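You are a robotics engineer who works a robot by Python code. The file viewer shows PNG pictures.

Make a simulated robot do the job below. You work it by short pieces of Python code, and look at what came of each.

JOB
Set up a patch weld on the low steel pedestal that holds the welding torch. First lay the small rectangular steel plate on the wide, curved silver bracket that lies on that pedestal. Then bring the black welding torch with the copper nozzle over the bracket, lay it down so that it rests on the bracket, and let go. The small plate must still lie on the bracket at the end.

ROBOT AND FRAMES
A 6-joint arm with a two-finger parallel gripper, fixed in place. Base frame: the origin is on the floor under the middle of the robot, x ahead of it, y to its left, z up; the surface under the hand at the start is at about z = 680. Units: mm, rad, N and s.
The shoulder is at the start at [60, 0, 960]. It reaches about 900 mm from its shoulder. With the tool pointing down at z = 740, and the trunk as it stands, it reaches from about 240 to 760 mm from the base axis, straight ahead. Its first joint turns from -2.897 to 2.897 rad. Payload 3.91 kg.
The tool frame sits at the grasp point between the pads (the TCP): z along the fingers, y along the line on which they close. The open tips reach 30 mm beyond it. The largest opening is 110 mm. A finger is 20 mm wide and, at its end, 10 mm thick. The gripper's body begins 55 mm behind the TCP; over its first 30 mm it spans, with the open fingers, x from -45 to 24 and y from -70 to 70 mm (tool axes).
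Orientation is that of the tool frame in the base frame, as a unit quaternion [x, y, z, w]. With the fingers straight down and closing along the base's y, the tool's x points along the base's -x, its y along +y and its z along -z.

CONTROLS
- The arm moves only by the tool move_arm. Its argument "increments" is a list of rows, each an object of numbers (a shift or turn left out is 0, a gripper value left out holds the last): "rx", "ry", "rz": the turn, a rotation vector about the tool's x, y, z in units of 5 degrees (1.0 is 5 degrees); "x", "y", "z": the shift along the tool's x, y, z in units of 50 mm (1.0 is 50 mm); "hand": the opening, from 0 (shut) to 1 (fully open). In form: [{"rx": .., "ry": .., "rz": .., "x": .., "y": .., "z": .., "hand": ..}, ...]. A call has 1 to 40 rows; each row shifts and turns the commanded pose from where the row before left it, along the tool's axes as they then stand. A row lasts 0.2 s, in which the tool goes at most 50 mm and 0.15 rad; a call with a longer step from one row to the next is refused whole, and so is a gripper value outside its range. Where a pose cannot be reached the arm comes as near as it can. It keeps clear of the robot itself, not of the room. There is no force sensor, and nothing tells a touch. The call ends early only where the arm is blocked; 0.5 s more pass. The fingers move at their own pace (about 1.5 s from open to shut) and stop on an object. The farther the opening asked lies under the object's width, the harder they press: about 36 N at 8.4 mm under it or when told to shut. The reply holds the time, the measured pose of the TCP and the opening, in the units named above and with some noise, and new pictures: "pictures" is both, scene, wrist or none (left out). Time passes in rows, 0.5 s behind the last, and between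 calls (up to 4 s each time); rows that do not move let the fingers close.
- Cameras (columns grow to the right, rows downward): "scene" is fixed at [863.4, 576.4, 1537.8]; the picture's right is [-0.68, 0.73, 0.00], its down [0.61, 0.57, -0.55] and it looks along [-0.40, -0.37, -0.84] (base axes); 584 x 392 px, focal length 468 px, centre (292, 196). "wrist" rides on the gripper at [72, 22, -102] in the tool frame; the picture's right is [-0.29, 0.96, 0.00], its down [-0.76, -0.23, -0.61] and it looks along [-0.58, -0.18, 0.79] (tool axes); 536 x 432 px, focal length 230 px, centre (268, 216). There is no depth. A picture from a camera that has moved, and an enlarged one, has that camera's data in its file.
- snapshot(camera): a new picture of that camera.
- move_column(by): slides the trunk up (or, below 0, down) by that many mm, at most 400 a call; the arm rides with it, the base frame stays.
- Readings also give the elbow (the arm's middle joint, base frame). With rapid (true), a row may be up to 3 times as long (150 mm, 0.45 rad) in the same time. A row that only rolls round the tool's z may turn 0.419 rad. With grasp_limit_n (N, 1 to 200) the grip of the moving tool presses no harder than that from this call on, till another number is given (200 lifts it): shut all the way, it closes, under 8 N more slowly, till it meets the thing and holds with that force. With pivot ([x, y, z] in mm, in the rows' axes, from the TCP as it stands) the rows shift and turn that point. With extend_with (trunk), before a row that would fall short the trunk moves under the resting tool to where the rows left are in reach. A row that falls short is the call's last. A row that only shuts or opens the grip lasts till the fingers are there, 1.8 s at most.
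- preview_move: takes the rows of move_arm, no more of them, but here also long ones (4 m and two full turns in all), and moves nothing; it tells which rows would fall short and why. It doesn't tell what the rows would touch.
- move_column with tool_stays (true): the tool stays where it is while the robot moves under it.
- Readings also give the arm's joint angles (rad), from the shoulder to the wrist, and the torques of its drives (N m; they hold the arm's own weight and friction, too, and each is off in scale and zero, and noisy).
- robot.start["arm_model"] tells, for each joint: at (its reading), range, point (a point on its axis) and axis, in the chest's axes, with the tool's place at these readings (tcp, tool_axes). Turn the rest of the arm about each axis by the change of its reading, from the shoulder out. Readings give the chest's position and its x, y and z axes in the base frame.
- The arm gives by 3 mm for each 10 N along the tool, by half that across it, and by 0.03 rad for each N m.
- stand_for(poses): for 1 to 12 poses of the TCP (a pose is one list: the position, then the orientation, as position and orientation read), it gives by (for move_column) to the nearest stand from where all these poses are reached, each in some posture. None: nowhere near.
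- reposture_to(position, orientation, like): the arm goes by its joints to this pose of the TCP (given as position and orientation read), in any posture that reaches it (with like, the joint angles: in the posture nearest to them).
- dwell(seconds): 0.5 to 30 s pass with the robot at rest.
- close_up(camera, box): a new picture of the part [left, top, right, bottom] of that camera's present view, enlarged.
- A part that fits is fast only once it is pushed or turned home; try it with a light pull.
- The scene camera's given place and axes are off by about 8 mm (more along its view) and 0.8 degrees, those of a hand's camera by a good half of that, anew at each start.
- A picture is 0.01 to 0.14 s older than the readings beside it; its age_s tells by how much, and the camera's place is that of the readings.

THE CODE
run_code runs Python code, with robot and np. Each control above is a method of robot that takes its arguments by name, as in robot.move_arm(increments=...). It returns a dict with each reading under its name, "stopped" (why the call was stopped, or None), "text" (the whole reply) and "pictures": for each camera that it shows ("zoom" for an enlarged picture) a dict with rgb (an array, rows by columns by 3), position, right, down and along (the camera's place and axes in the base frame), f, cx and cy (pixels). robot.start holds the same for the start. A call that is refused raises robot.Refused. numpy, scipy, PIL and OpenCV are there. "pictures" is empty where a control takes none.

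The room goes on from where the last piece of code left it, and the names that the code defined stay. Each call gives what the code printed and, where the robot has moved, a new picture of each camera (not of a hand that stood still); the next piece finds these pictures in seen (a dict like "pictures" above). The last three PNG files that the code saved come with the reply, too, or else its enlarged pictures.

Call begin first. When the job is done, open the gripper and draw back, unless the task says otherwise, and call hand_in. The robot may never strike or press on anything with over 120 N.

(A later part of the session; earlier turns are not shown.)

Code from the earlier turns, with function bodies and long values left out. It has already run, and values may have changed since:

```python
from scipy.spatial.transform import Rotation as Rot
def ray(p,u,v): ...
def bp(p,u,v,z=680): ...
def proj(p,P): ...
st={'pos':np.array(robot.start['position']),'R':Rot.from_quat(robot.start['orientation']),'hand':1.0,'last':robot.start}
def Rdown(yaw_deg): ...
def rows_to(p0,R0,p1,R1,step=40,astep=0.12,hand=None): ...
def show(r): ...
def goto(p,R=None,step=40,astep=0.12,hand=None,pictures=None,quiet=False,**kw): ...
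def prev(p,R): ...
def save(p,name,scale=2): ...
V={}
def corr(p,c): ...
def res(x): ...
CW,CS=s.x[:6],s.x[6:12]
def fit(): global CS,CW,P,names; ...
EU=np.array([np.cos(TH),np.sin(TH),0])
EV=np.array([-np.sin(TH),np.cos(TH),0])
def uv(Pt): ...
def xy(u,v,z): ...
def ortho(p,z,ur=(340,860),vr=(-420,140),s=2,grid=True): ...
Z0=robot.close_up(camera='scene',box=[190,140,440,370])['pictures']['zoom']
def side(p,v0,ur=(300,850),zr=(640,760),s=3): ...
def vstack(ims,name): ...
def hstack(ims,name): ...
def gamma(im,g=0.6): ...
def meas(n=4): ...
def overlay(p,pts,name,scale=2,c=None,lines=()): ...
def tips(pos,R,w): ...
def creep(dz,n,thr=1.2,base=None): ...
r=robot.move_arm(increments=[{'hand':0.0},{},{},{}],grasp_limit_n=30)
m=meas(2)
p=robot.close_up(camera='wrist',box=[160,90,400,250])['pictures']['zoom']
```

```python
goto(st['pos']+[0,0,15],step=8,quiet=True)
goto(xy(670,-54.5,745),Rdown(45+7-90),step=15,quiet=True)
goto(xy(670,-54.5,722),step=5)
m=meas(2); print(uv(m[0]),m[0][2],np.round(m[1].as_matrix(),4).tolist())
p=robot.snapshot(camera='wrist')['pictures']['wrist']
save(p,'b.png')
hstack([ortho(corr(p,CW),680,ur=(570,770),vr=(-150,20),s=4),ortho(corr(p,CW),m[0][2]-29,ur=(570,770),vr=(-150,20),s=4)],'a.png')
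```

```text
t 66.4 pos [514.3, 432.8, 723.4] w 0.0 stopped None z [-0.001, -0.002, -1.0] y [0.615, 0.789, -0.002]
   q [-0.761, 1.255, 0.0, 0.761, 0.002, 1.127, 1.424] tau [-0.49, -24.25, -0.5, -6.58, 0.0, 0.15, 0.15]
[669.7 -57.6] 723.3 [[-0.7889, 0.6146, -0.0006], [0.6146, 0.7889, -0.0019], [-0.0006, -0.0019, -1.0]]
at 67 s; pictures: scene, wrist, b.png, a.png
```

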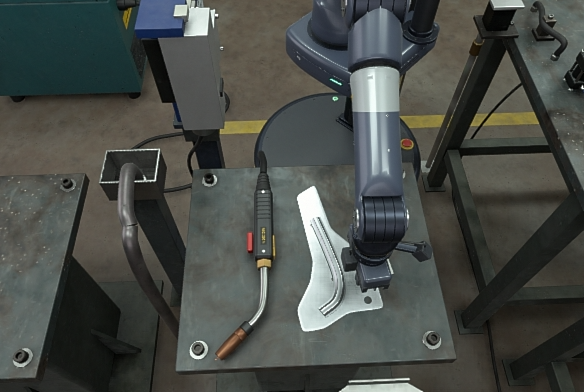

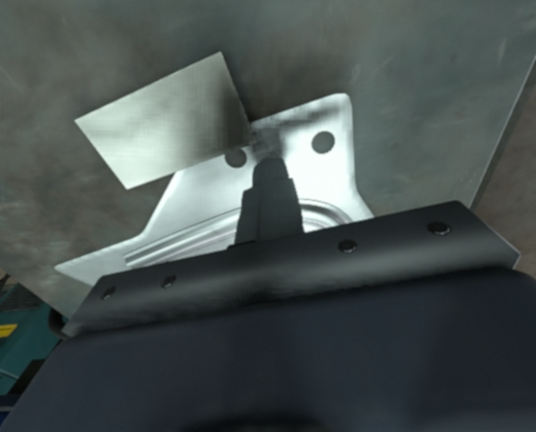

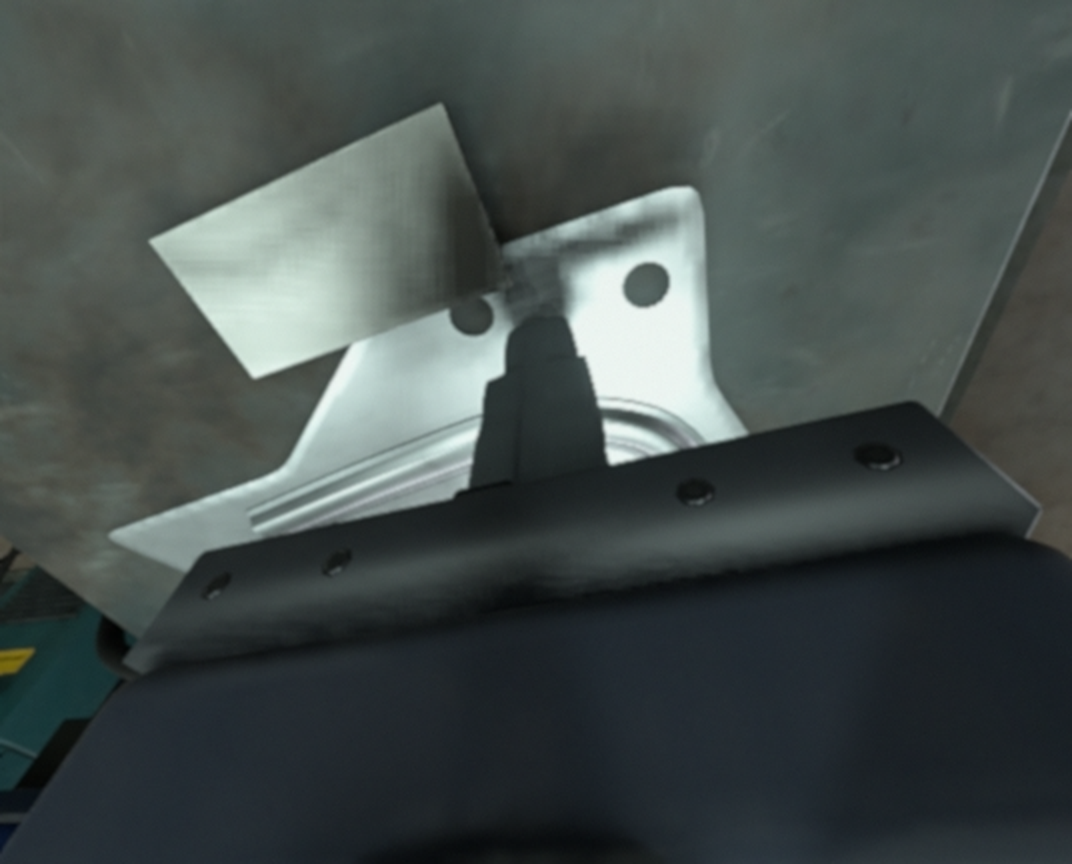

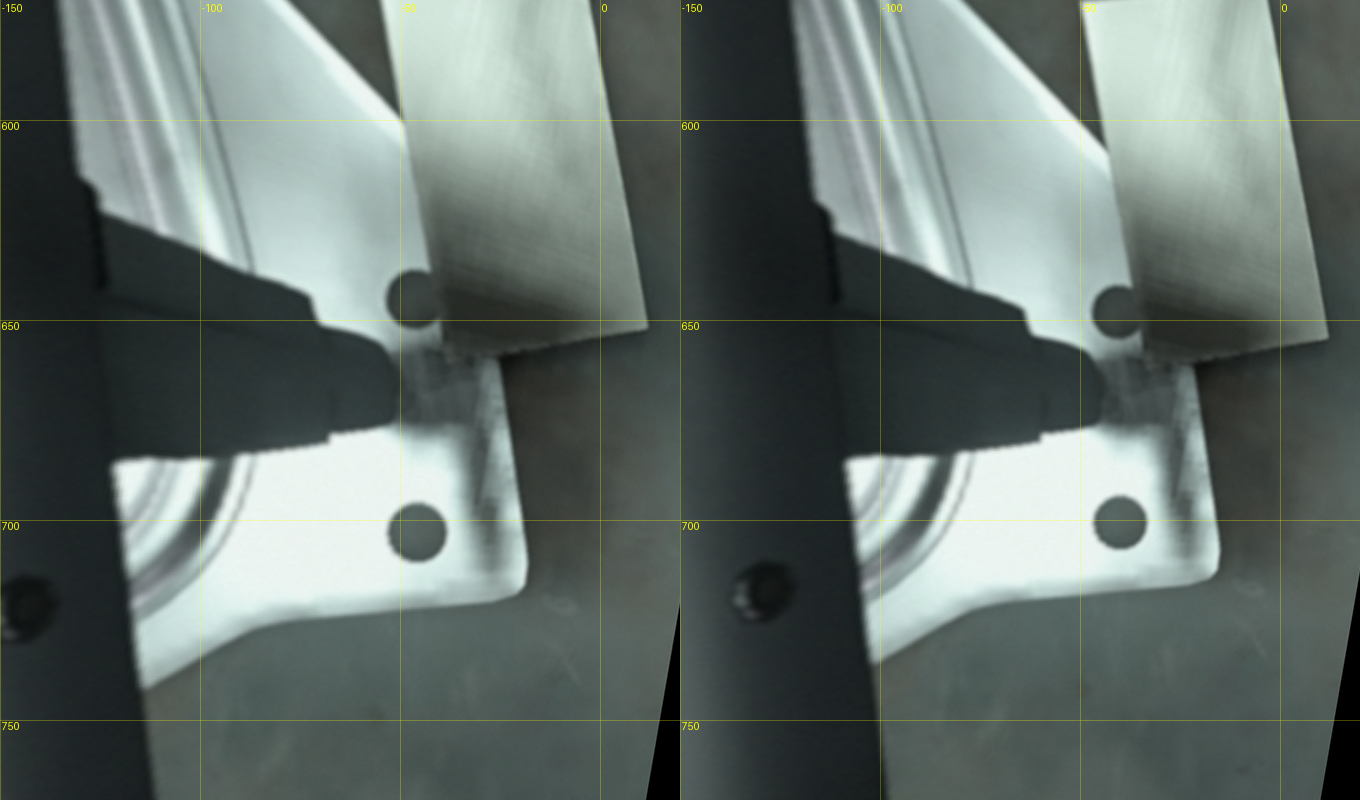

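```python
goto(xy(670,-54.5,760),step=10,quiet=True)
r=robot.move_arm(increments=[{'hand':1.0}]); show(r)
goto(xy(607,-30,755),Rdown(45+11-90),step=20)
V['n']=robot.close_up(camera='wrist',box=[130,20,430,260])['pictures']['zoom']
goto(xy(620,-10,760),Rdown(45+11),step=20)
V['o']=robot.close_up(camera='wrist',box=[130,20,430,260])['pictures']['zoom']
hstack([ortho(corr(V[k],CW),682,ur=(530,750),vr=(-130,40),s=4) for k in 'no'],'a.png')
save(V['n'],'b.png');save(V['o'],'c.png')
```

```text
t 70.4 pos [513.2, 434.1, 761.7] w 110.0 stopped None z [-0.001, -0.002, -1.0] y [0.615, 0.789, -0.002]
   q [-0.763, 1.19, 0.0, 0.768, 0.0, 1.183, 1.426] tau [-0.7, -23.61, -0.96, -7.04, -0.08, 0.06, 0.14]
t 71.6 pos [451.8, 407.4, 756.8] w 110.0 stopped None z [0.001, -0.002, -1.0] y [0.563, 0.826, -0.001]
   q [-0.805, 1.037, 0.0, 1.11, -0.002, 0.995, 1.403] tau [-0.39, -21.04, -0.65, -6.88, 0.08, 0.15, 0.13]
t 74.8 pos [447.3, 431.1, 762.9] w 110.0 stopped None z [-0.002, -0.001, -1.0] y [-0.83, 0.558, 0.001]
   q [-0.838, 1.059, 0.0, 1.038, 0.0, 1.042, -0.141] tau [-0.41, -21.53, -1.11, -6.34, -0.03, 0.15, 0.16]
at 75 s; pictures: scene, wrist, a.png, b.png, c.png
```

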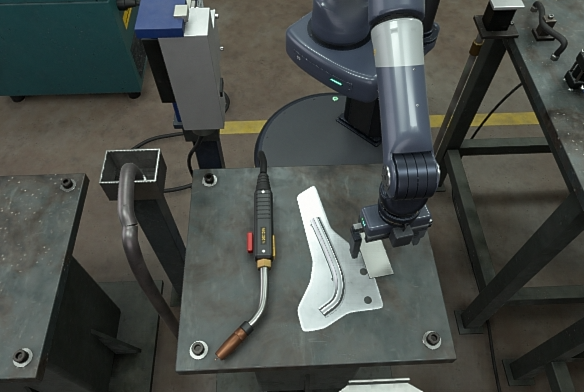

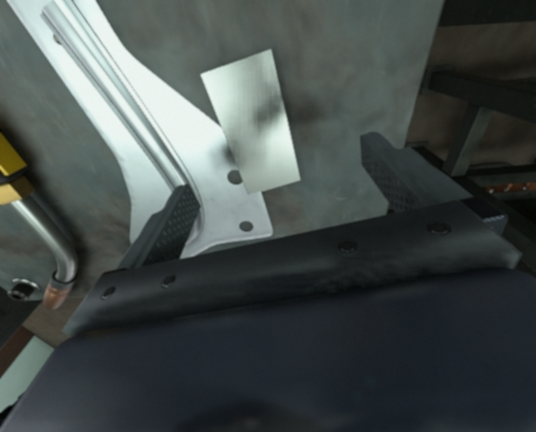

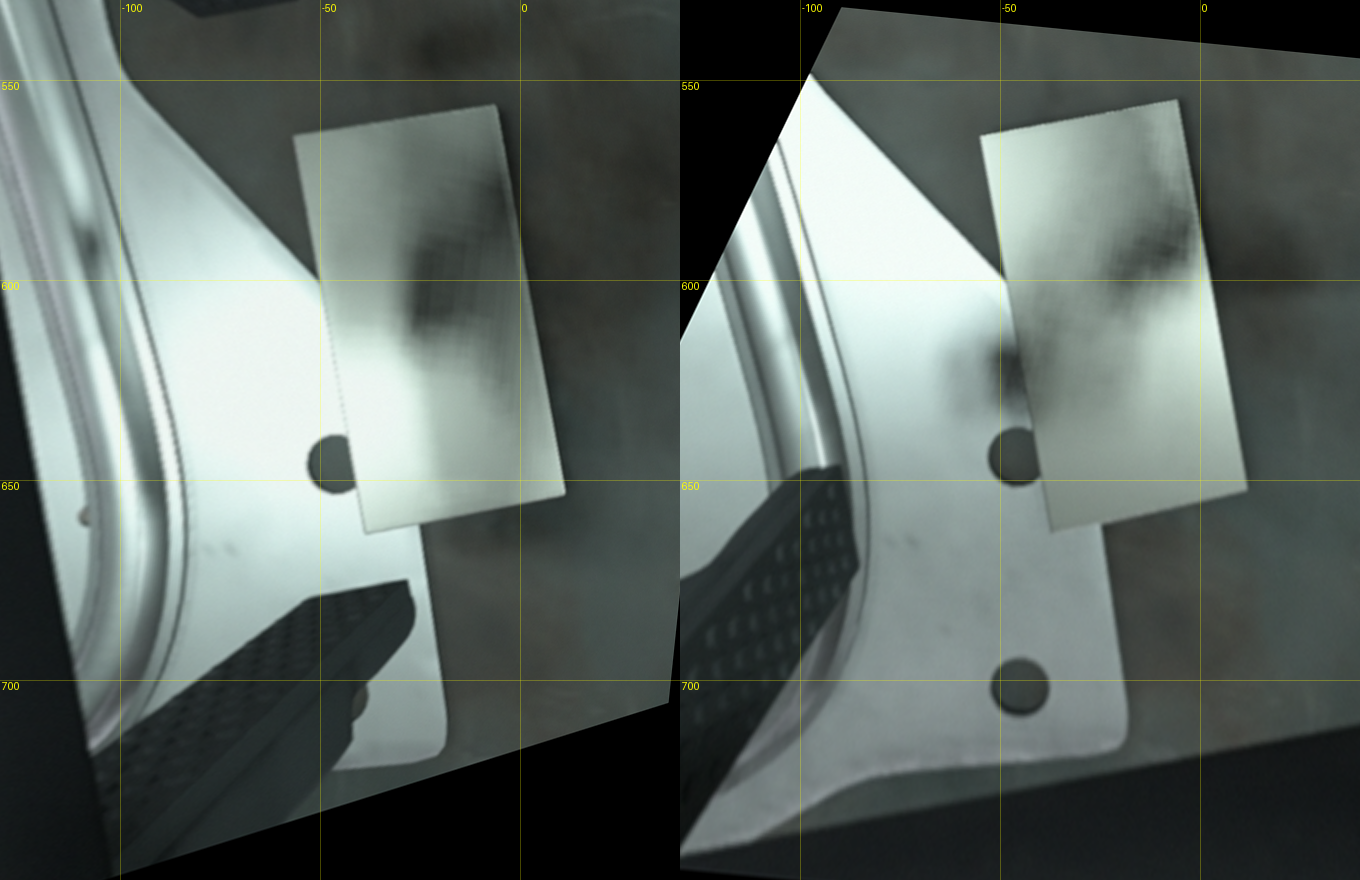

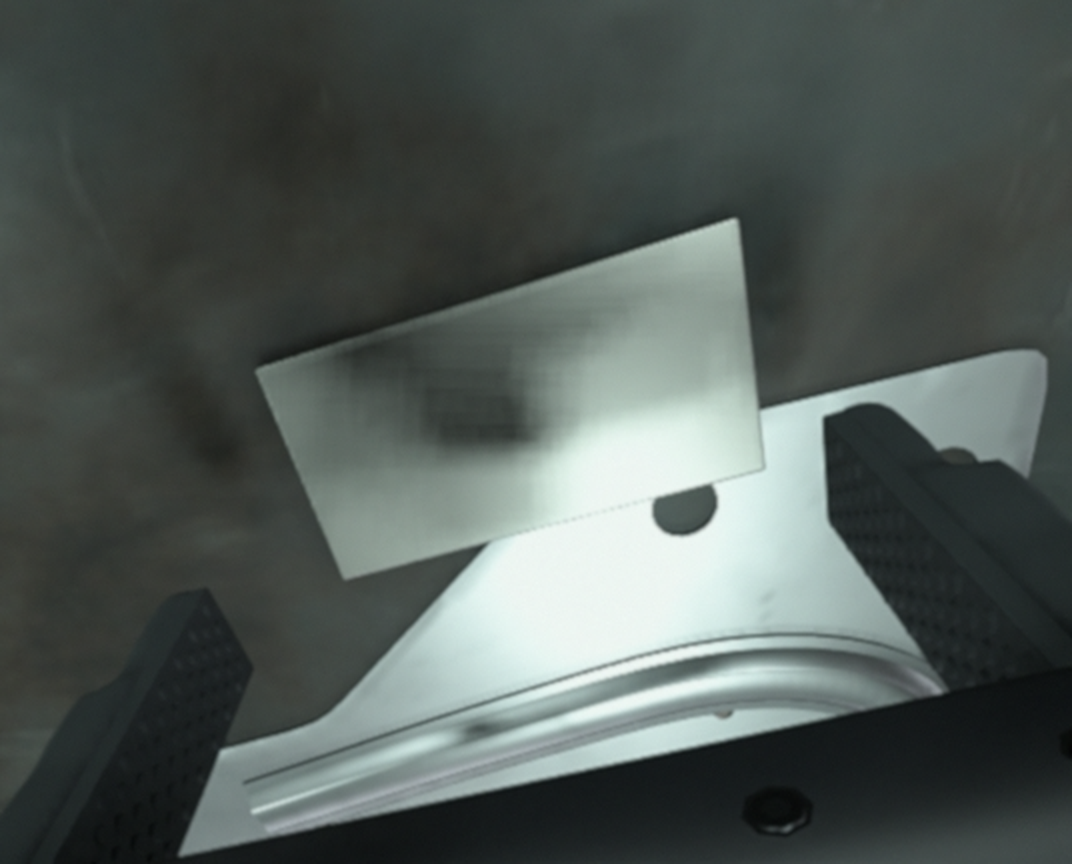

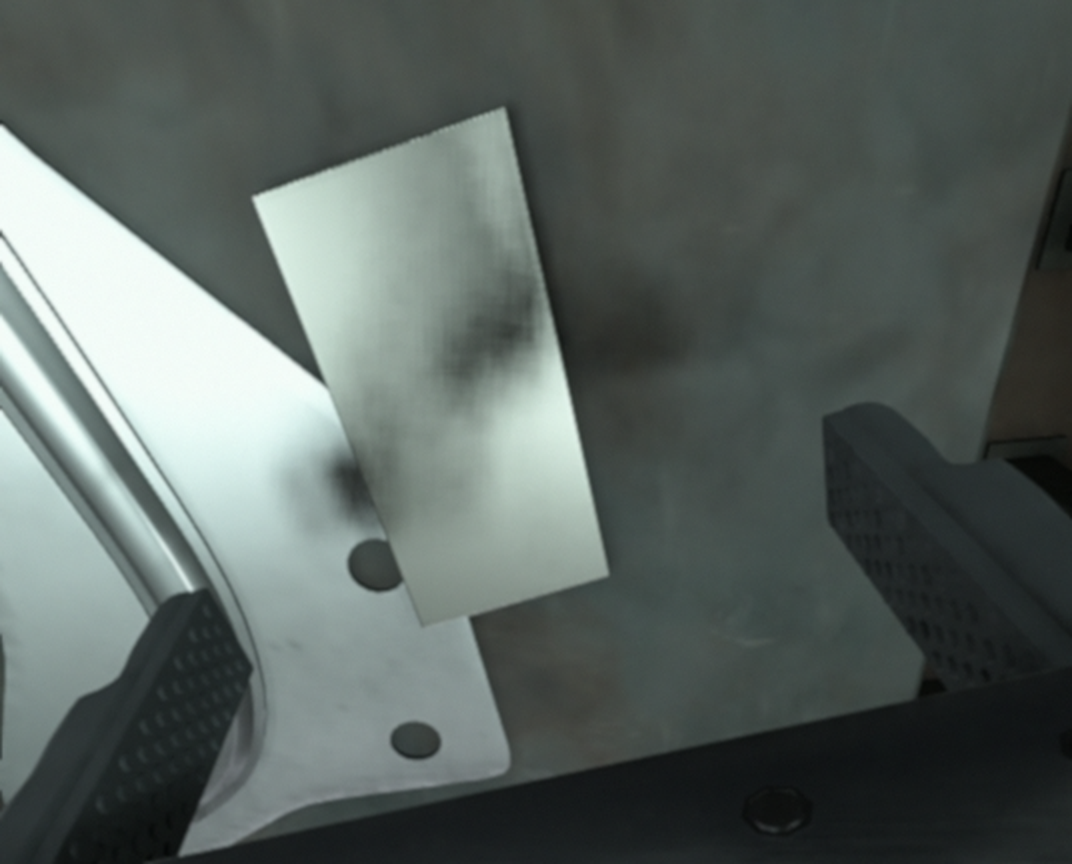

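```python
def settle(target,R=None,tol=0.8,n=3,z=False):
    for i in range(n):
        m=meas(1); e=np.array(target)-m[0]
        if not z: e[2]=0
        if np.linalg.norm(e)<tol: break
        goto(st['pos']+0.8*e,R,quiet=True)
    m=meas(1); print('at',uv(m[0]),m[0][2],'cmd',uv(st['pos']),st['pos'][2].round(1)); return m
Rg=Rdown(45+10.2-90)
goto(xy(608.5,-20.5,755),Rg,step=20,quiet=True)
goto(xy(608.5,-20.5,720),Rg,step=8)
m=settle(xy(608.5,-20.5,720))
p=robot.close_up(camera='wrist',box=[160,90,400,250])['pictures']['zoom']
overlay(p,tips(m[0],m[1],110),'a.png')
```

```text
t 79.2 pos [445.8, 415.9, 722.1] w 110.0 stopped None z [-0.004, -0.007, -1.0] y [0.571, 0.821, -0.008]
   q [-0.822, 1.107, 0.0, 1.093, -0.002, 0.948, 1.433] tau [-0.83, -22.85, -1.04, -5.93, 0.02, 0.01, 0.17]
at [608.  -21.1] 721.7 cmd [607.2 -19.7] 720.0
at 82 s; pictures: scene, wrist, a.png
```

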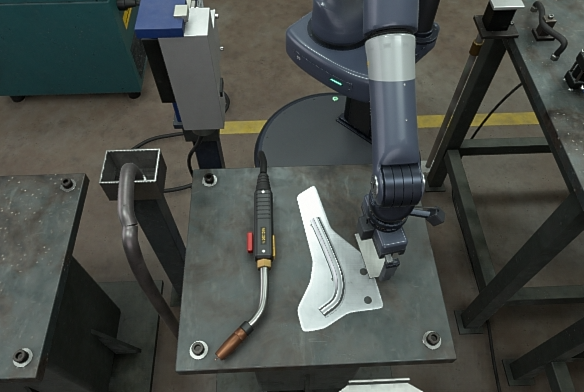

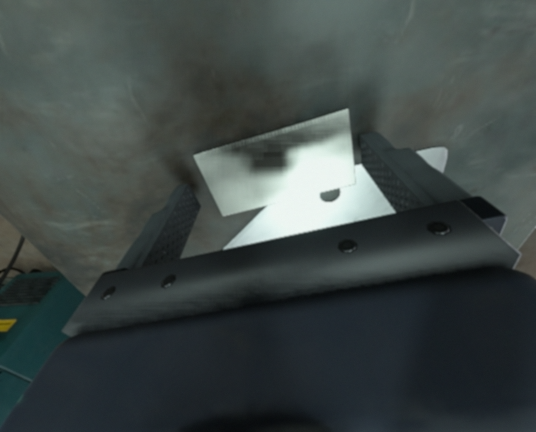

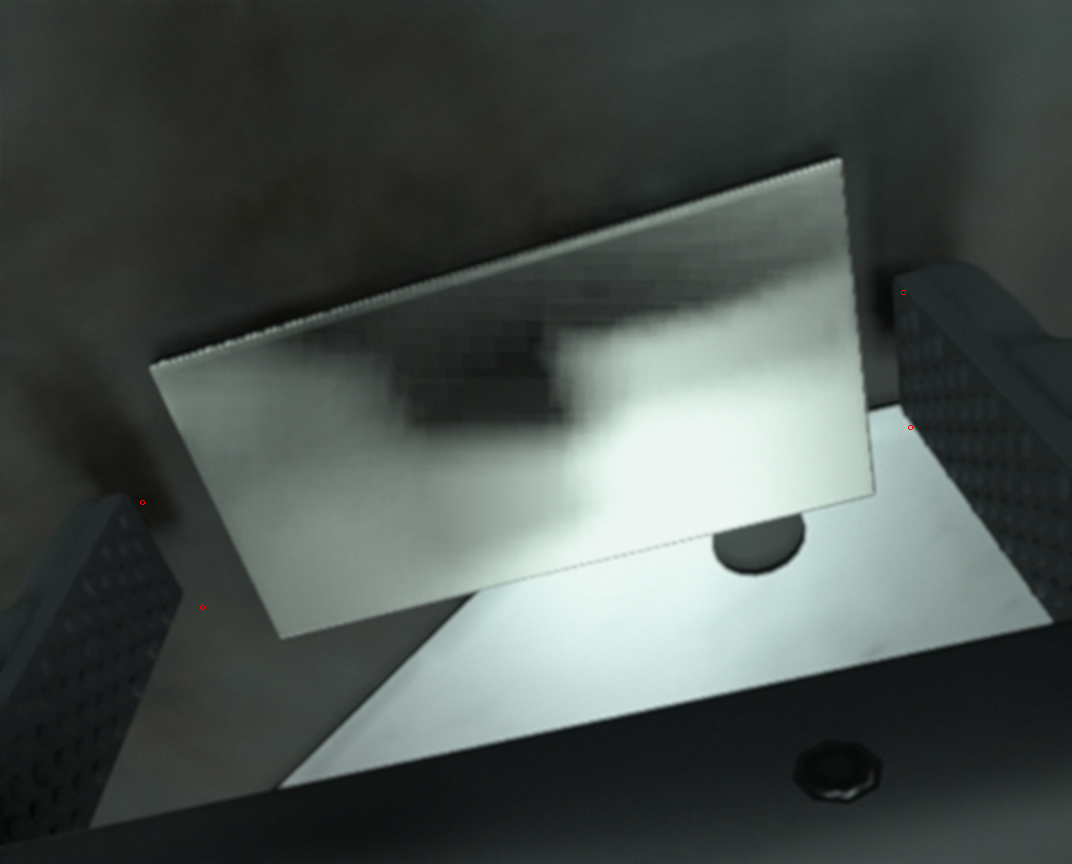

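```python
print(np.round(m[1].apply([0,1,0]),4).tolist())
Rg2=Rg*Rot.from_rotvec([-0.006,0,0])
goto(st['pos']+1.5*EU+[0,0,-7],Rg2,step=3)
creep(1,8,thr=1.6)
m=meas(1); print(uv(m[0]),np.round(m[1].apply([0,1,0]),4).tolist())
p=robot.close_up(camera='wrist',box=[160,90,400,250])['pictures']['zoom']; save(p,'a.png')
```

```text
[0.5723, 0.82, -0.0057]
t 83.4 pos [446.0, 413.6, 715.9] w 110.0 stopped None z [0.004, -0.001, -1.0] y [0.571, 0.821, 0.001]
   q [-0.822, 1.115, 0.0, 1.098, -0.003, 0.925, 1.433] tau [-0.33, -21.49, -1.16, -5.98, -0.02, 0.08, 0.23]
off0 2.05 [-0.62, -22.38, -0.94, -5.72, -0.0, 0.02, 0.18]
cmd 712.0 meas [445.8, 415.1, 714.95] off 2.95 [-0.5, -21.82, -1.08, -6.02, 0.0, 0.04, 0.15]
cmd 711.0 meas [445.15, 416.0, 713.45] off 2.45 [-0.24, -21.99, -0.72, -5.94, -0.04, 0.04, 0.11]
cmd 710.0 meas [445.85, 415.8, 711.85] off 1.85 [-0.66, -21.81, -1.08, -6.19, -0.03, 0.06, 0.12]
cmd 709.0 meas [446.75, 414.6, 711.0] off 2.00 [-0.48, -21.88, -0.85, -6.1, -0.01, 0.04, 0.16]
cmd 708.0 meas [445.7, 415.55, 710.95] off 2.95 [-0.46, -21.99, -0.62, -6.06, -0.02, 0.08, 0.16]
cmd 707.0 meas [445.7, 415.6, 710.6] off 3.60 [-0.85, -19.41, -0.84, -4.61, 0.12, 0.02, 0.19]
[609.  -21.3] [0.5708, 0.8211, -0.0007]
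at 94 s; pictures: scene, wrist, a.png
```

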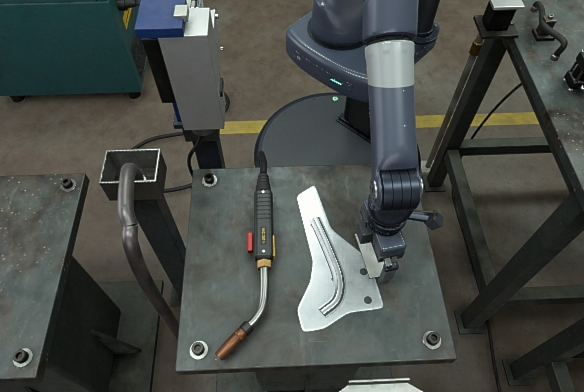

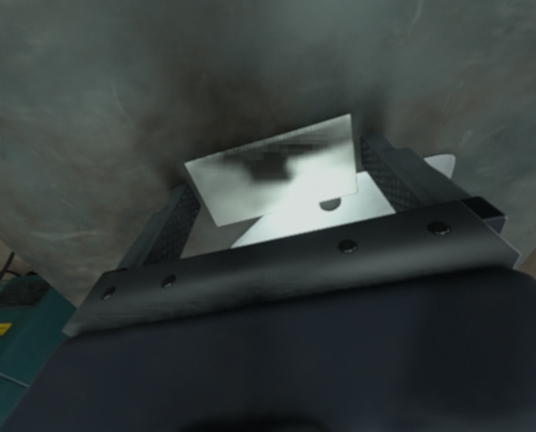

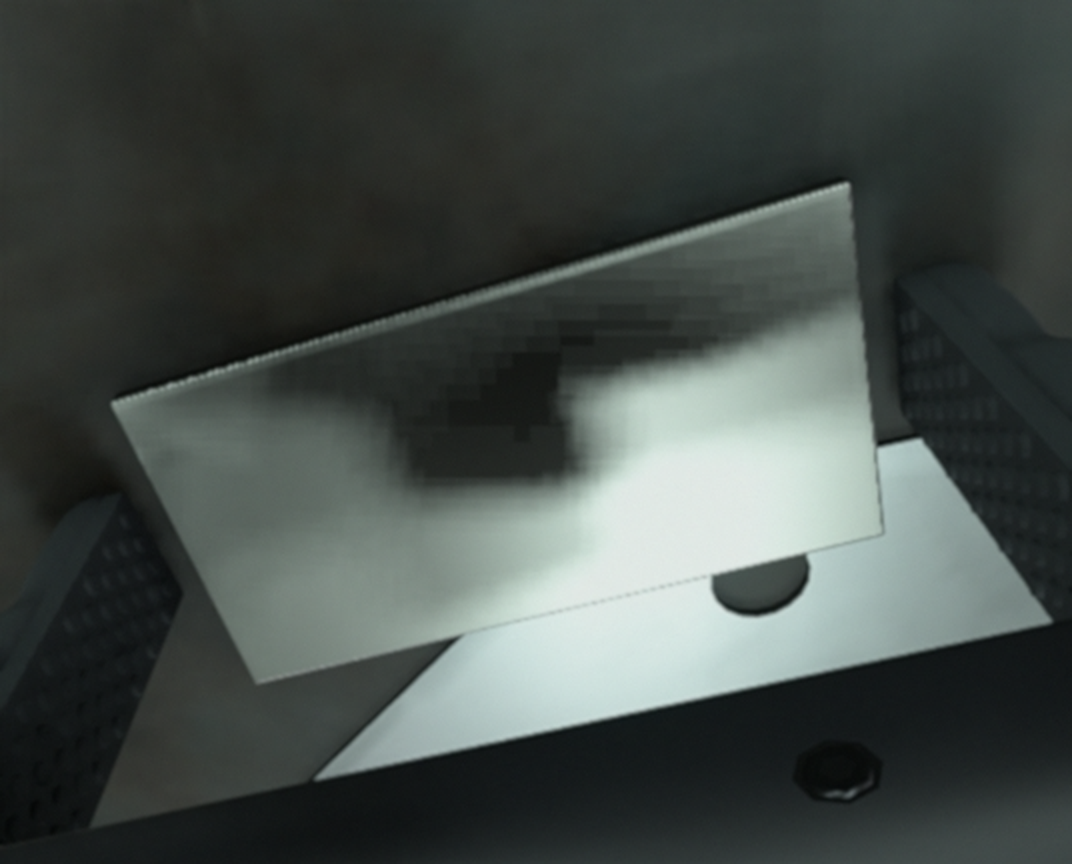

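```python
goto(st['pos']+[0,0,0.5],quiet=True)
r=robot.move_arm(increments=[{'hand':0.0},{},{},{}],grasp_limit_n=20); show(r)
pa=robot.close_up(camera='wrist',box=[160,90,400,250])['pictures']['zoom']
r=goto(st['pos']+[0,0,8],step=2)
if r['gripper_width']>95:
    r=goto(xy(669,-53,st['pos'][2]),Rdown(45+7-90)*Rot.from_rotvec([-0.003,0,0]),step=5)
    print(uv(np.array(r['position'])))
pb=robot.close_up(camera='wrist',box=[160,90,400,250])['pictures']['zoom']
save(pa,'a.png',1);save(pb,'b.png')
```

```text
t 96.0 pos [445.7, 415.6, 710.5] w 99.6 stopped None z [0.001, -0.003, -1.0] y [0.569, 0.823, -0.001]
   q [-0.822, 1.127, 0.0, 1.094, -0.002, 0.918, 1.429] tau [-0.75, -19.31, -0.54, -4.99, 0.11, -0.13, 0.24]
t 97.8 pos [446.3, 414.8, 717.0] w 99.6 stopped None z [0.008, 0.004, -1.0] y [0.572, 0.82, 0.008]
   q [-0.822, 1.11, 0.0, 1.101, -0.002, 0.92, 1.431] tau [-0.28, -22.25, -0.57, -6.57, 0.07, 0.06, 0.08]
t 101.0 pos [512.0, 435.5, 716.5] w 99.6 stopped None z [0.004, -0.001, -1.0] y [0.615, 0.789, 0.001]
   q [-0.766, 1.26, 0.0, 0.771, -0.002, 1.107, 1.428] tau [-0.26, -25.01, -0.94, -7.48, -0.04, -0.01, 0.09]
[670.  -54.1]
at 101 s; pictures: scene, wrist, a.png, b.png
```

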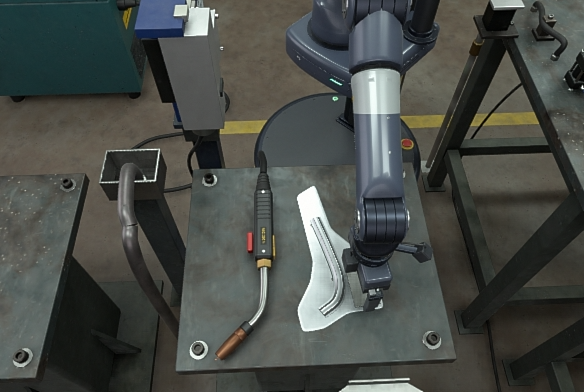

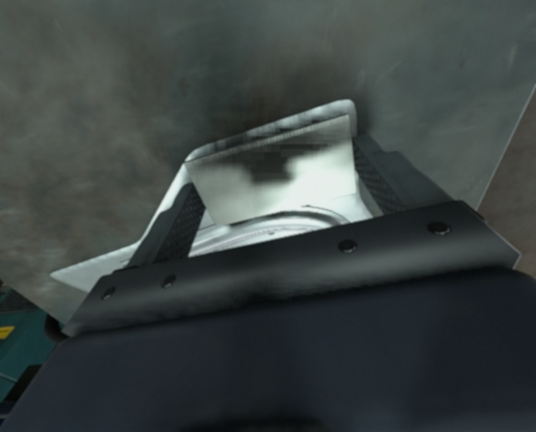

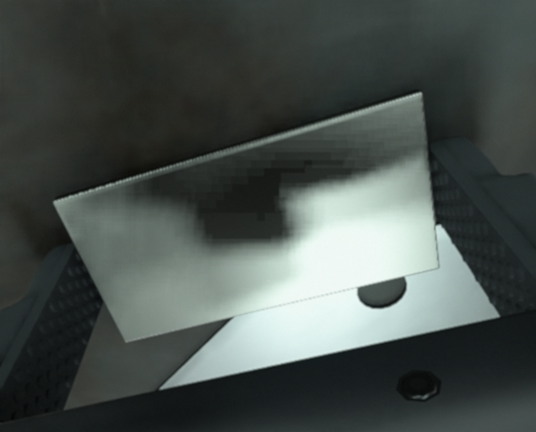

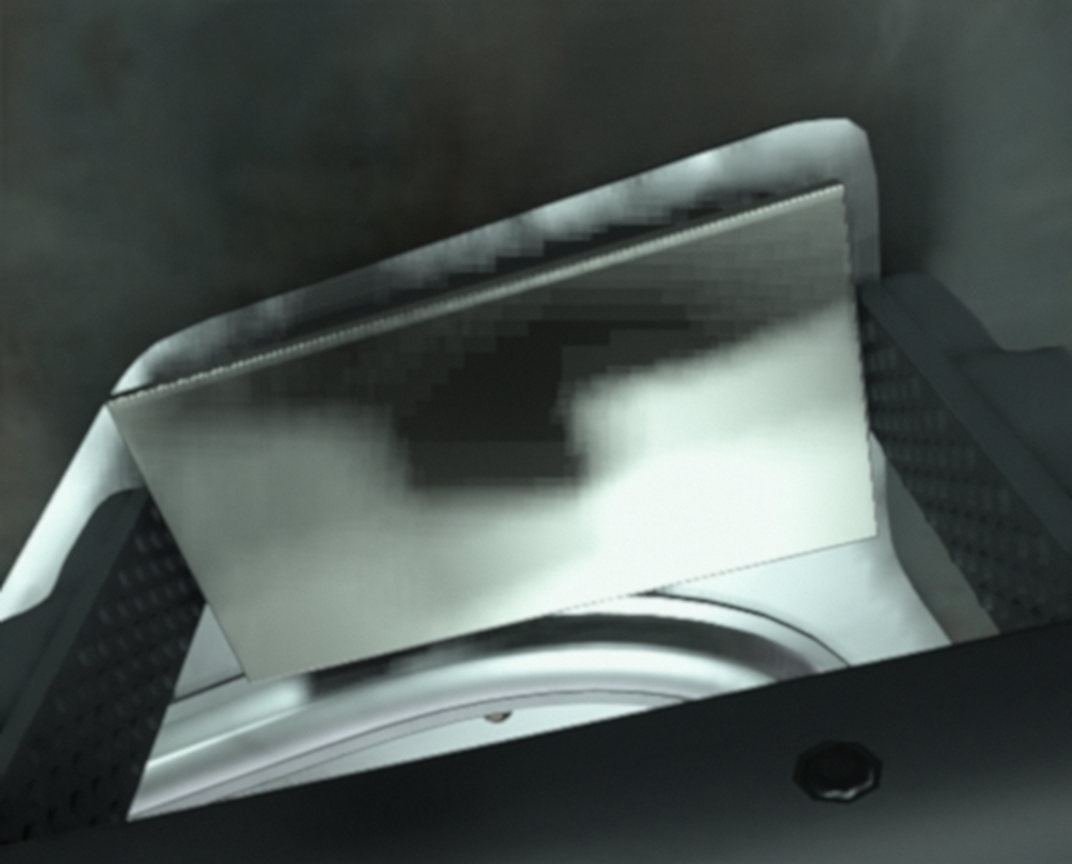

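```python
goto(st['pos']+0.8*EV+[0,0,-2],step=1)
creep(1,6,thr=1.6)
m=meas(1); print(uv(m[0]),m[3])
p=robot.close_up(camera='wrist',box=[160,90,400,250])['pictures']['zoom']; save(p,'a.png')
```

```text
t 101.8 pos [511.5, 435.5, 714.9] w 99.6 stopped None z [0.004, 0.001, -1.0] y [0.615, 0.789, 0.003]
   q [-0.768, 1.264, 0.0, 0.771, -0.002, 1.101, 1.429] tau [-0.84, -25.51, -0.96, -6.77, -0.13, -0.03, 0.22]
off0 1.4 [-0.59, -25.06, -0.74, -7.34, -0.0, 0.05, 0.18]
cmd 712.5 meas [513.0, 435.8, 713.3] off 0.80 [-0.38, -25.15, -0.58, -7.24, 0.06, 0.03, 0.2]
cmd 711.5 meas [511.9, 435.5, 712.8] off 1.30 [-0.32, -25.31, -0.84, -7.4, -0.02, 0.09, 0.16]
cmd 710.5 meas [511.9, 435.5, 712.7] off 2.20 [-0.68, -24.18, -0.86, -6.84, 0.04, 0.09, 0.16]
cmd 709.5 meas [511.85, 435.5, 712.6] off 3.10 [-0.66, -22.34, -0.66, -5.85, -0.05, -0.18, 0.18]
[669.8 -53.9] 99.6
at 109 s; pictures: scene, wrist, a.png
```

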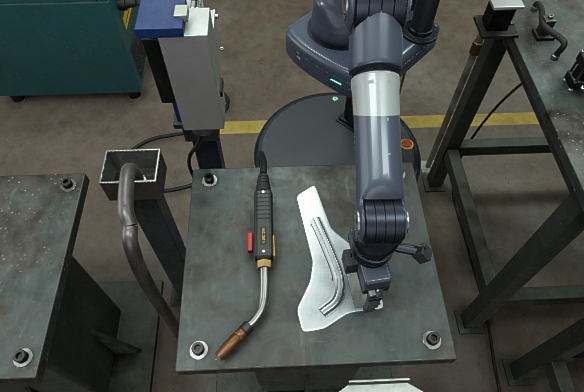

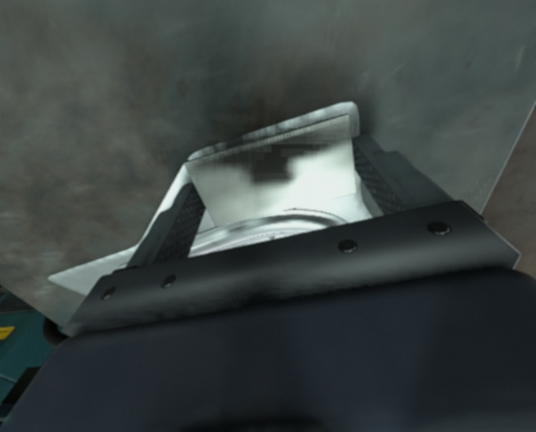

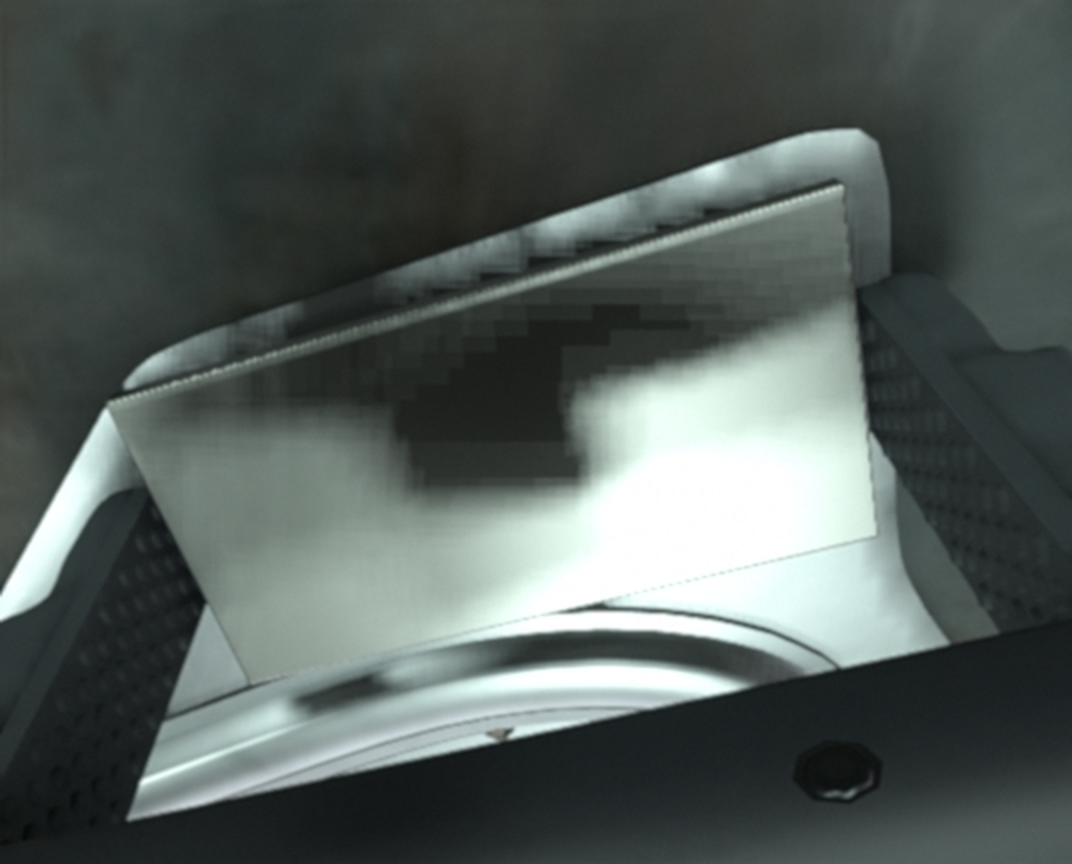

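```python
goto(st['pos']+[0,0,2.2],quiet=True)
r=robot.move_arm(increments=[{'hand':1.0},{},{}]); show(r)
goto(st['pos']+[0,0,10],step=3,quiet=True)
goto(xy(660,-80,780),step=15)
V['p']=robot.close_up(camera='wrist',box=[100,0,460,290])['pictures']['zoom']
goto(xy(560,-235,800),Rdown(45),step=25)
Z1=robot.close_up(camera='scene',box=[280,180,400,340])['pictures']['zoom']
hstack([ortho(corr(V['p'],CW),681,ur=(560,770),vr=(-190,0),s=4),ortho(corr(Z1,CS),681,ur=(560,770),vr=(-190,0),s=4)],'a.png')
```

```text
t 110.8 pos [511.5, 435.8, 712.7] w 110.0 stopped None z [0.004, -0.001, -1.0] y [0.615, 0.789, 0.001]
   q [-0.768, 1.269, 0.0, 0.768, -0.003, 1.103, 1.429] tau [-0.83, -23.86, -0.65, -6.38, 0.02, 0.03, 0.15]
t 113.3 pos [525.7, 408.3, 781.5] w 110.0 stopped None z [0.002, -0.001, -1.0] y [0.615, 0.789, 0.001]
   q [-0.721, 1.133, 0.0, 0.819, -0.002, 1.187, 1.382] tau [-0.2, -22.57, -0.66, -7.11, -0.09, 0.14, 0.11]
t 116.3 pos [563.5, 228.7, 802.1] w 110.0 stopped None z [-0.001, -0.003, -1.0] y [-0.707, 0.707, -0.001]
   q [-0.428, 0.937, 0.0, 1.152, -0.003, 1.054, -0.36] tau [-0.56, -20.4, -0.56, -7.12, -0.11, 0.17, 0.2]
at 116 s; pictures: scene, wrist, a.png
```

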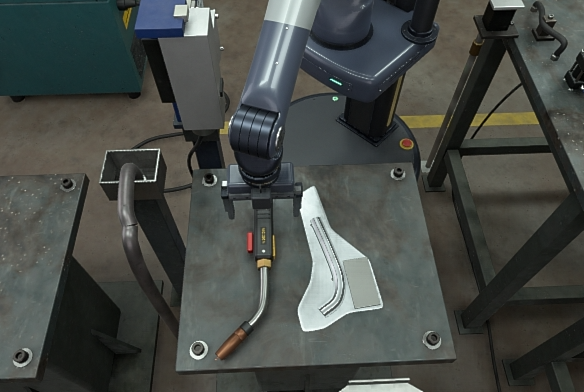

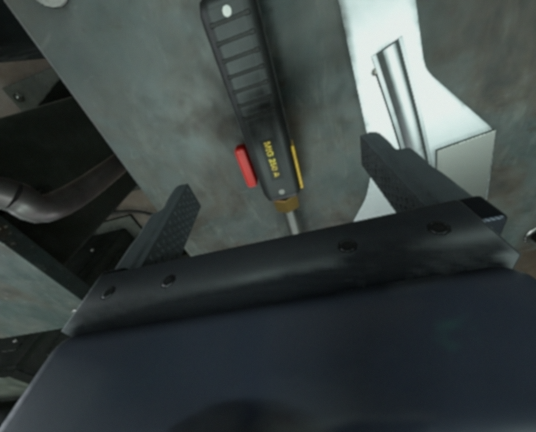

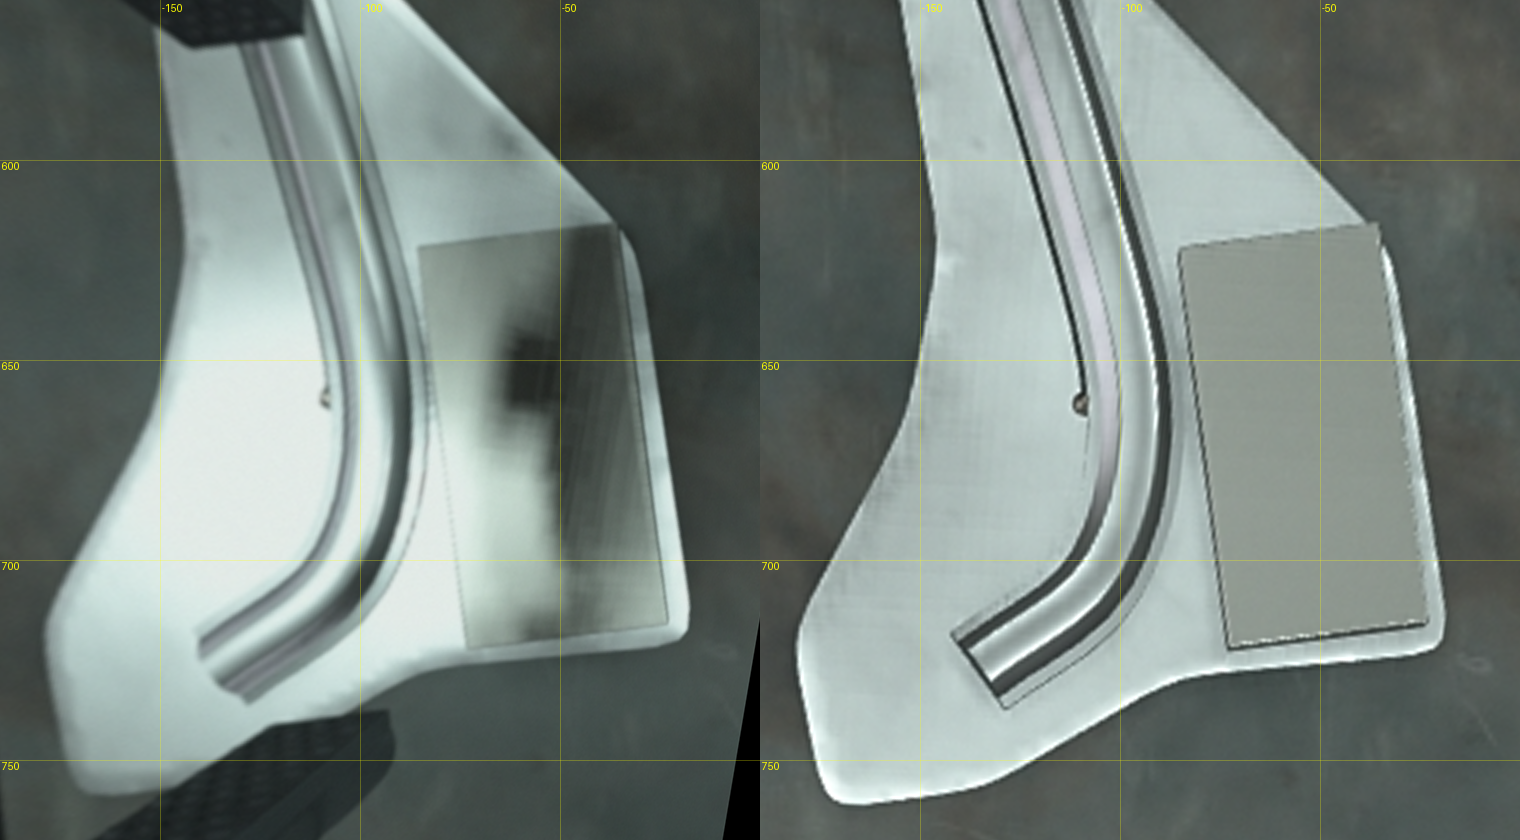

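```python
goto(xy(585,-242,790),Rdown(45),step=15,quiet=True)
V['q']=robot.close_up(camera='wrist',box=[130,0,400,230])['pictures']['zoom']
print(uv(V['q']['position']))
hstack([gamma(ortho(corr(V['q'],CW),z,ur=(450,670),vr=(-300,-190),s=4.5),.7) for z in (703,711)]+[gamma(ortho(corr(Z0,CS),z,ur=(450,670),vr=(-300,-190),s=4.5),.7) for z in (703,)],'a.png')
```

```text
[ 513.6 -220.8]
at 117 s; pictures: scene, wrist, a.png
```

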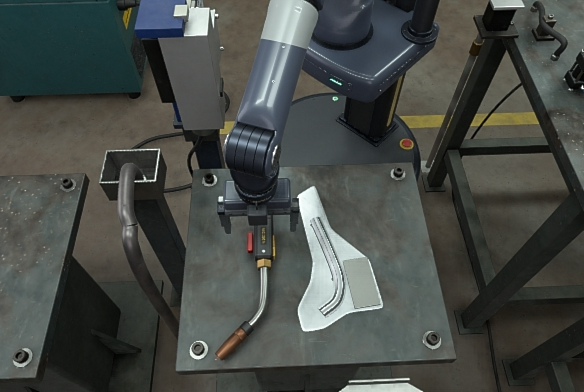

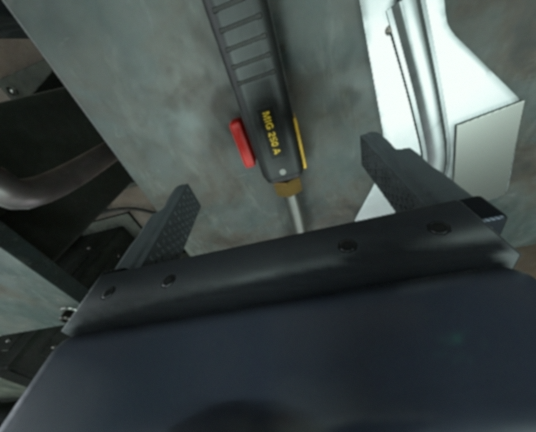

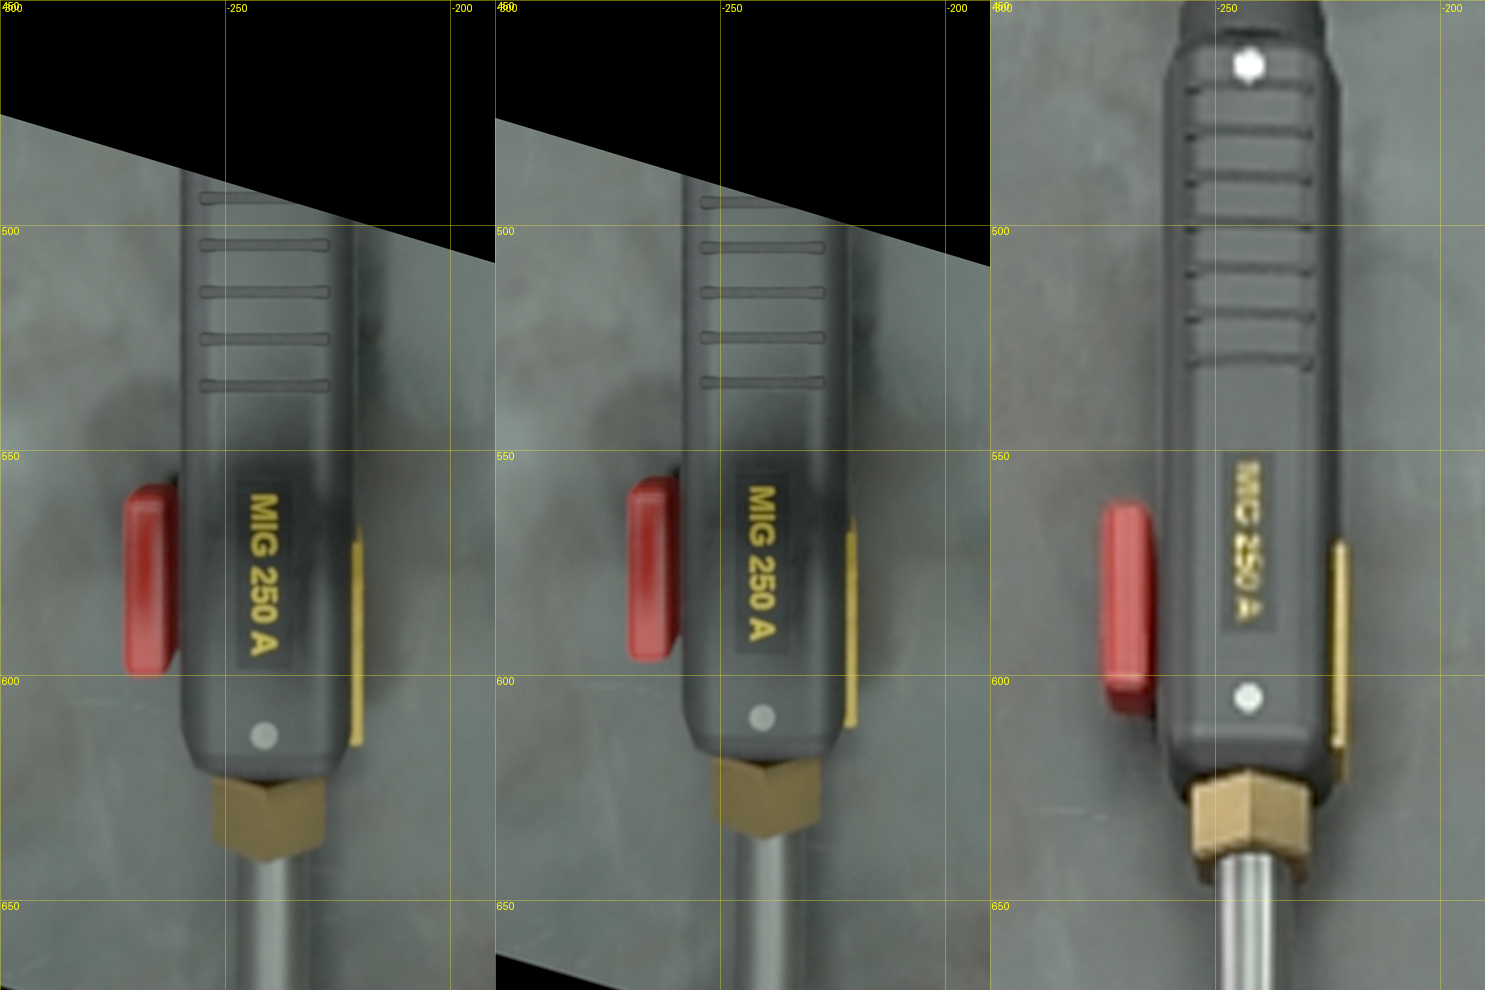

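```python
goto(xy(538,-241.3,752),Rdown(45),step=12,hand=0.65)
def tau_avg(n=3):
    p0=st['pos'].copy();R0=st['R'];T=[]
    for d in ([0.012,0,0],[-0.012,0,0],[0,0.012,0],[0,-0.012,0]):
        goto(p0+[0,0,np.sign(sum(d))*1.5],R0*Rot.from_rotvec(d),quiet=True); goto(p0,R0,quiet=True)
        T.append(meas(n)[2])
    return np.mean(T,0),np.std(T,0)
T0,sT0=tau_avg(); print(T0.round(3).tolist(),sT0.round(2).tolist())
goto(xy(538,-241.3,728),step=6,quiet=True)
m=settle(xy(538,-241.3,728))
goto(st['pos']+[0,0,-13],step=4)
p=robot.close_up(camera='wrist',box=[160,70,400,260])['pictures']['zoom']; save(p,'a.png')
```

```text
t 119.2 pos [552.3, 208.4, 754.3] w 71.1 stopped None z [0.002, 0.001, -1.0] y [-0.705, 0.709, -0.001]
   q [-0.4, 0.976, 0.0, 1.25, 0.002, 0.913, -0.386] tau [-0.89, -19.48, -1.05, -6.14, -0.13, 0.09, 0.18]
[-0.549, -20.333, -0.734, -5.934, -0.023, 0.092, 0.165] [0.06, 0.08, 0.06, 0.14, 0.01, 0.01, 0.01]
at [ 537.8 -241.3] 730.6 cmd [ 537.3 -239.2] 728.0
t 134.3 pos [549.6, 209.2, 718.0] w 71.1 stopped None z [0.001, -0.002, -1.0] y [-0.707, 0.707, -0.002]
   q [-0.403, 1.047, 0.0, 1.246, 0.0, 0.848, -0.38] tau [-0.48, -20.94, -1.01, -5.98, 0.02, 0.02, 0.2]
at 134 s; pictures: scene, wrist, a.png
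```

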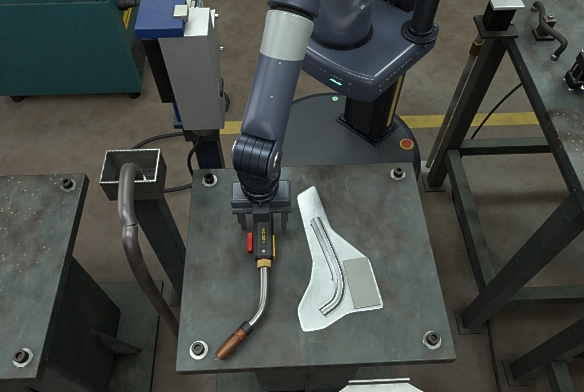

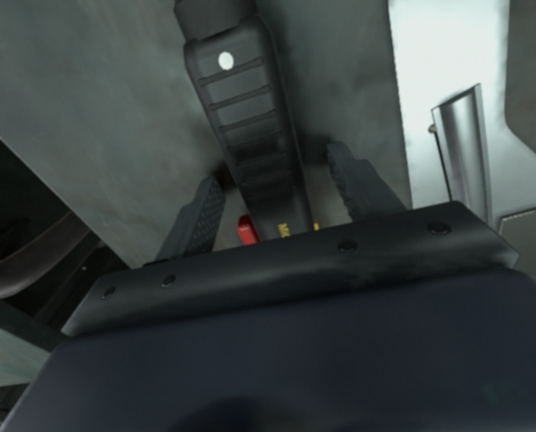

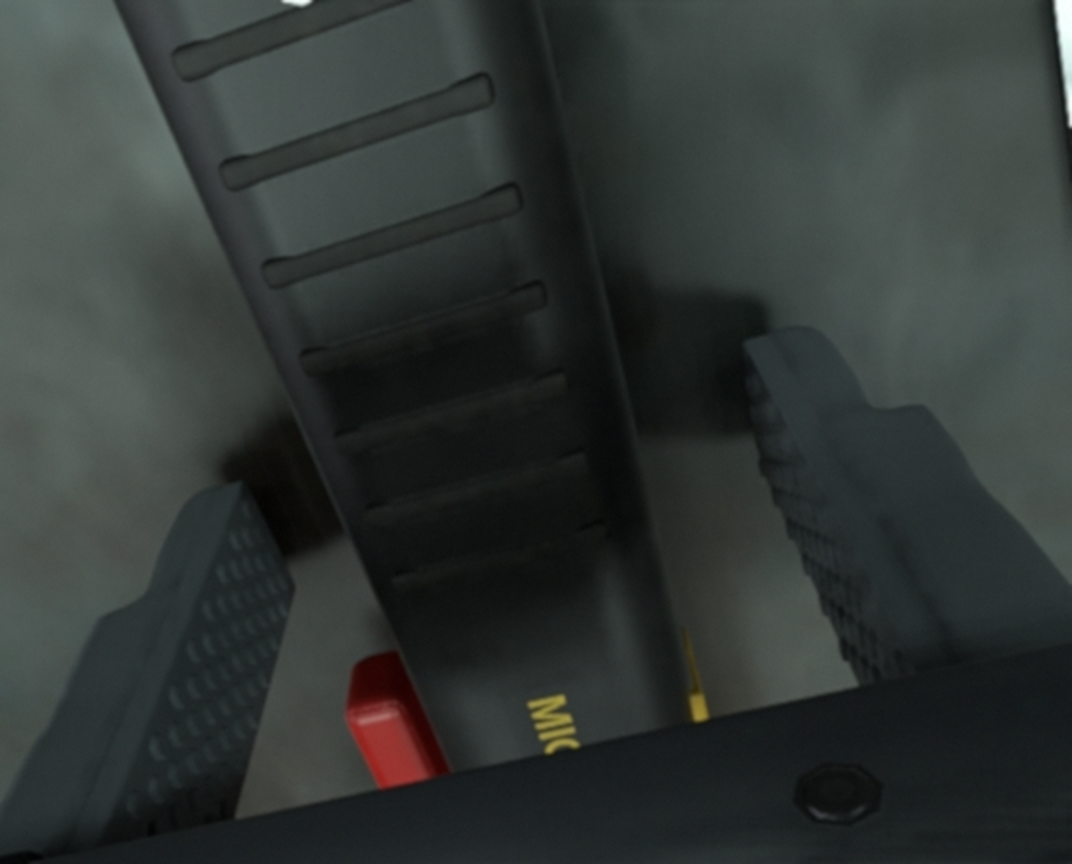

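```python
goto(st['pos']+[0,0,-2],quiet=True)
r=robot.move_arm(increments=[{'hand':0.0},{},{},{}],grasp_limit_n=60); show(r)
mg=meas(2); print(uv(mg[0]),mg[0][2],mg[3])
pg=robot.close_up(camera='wrist',box=[140,0,400,260])['pictures']['zoom']; save(pg,'a.png')
```

```text
t 136.4 pos [551.0, 210.1, 715.8] w 39.8 stopped None z [-0.001, -0.003, -1.0] y [-0.707, 0.707, -0.001]
   q [-0.405, 1.051, 0.0, 1.243, -0.002, 0.848, -0.38] tau [-0.47, -20.0, -1.0, -5.72, 0.03, 0.0, 0.13]
[ 538.2 -241.1] 715.8 39.8
at 137 s; pictures: scene, wrist, a.png
```

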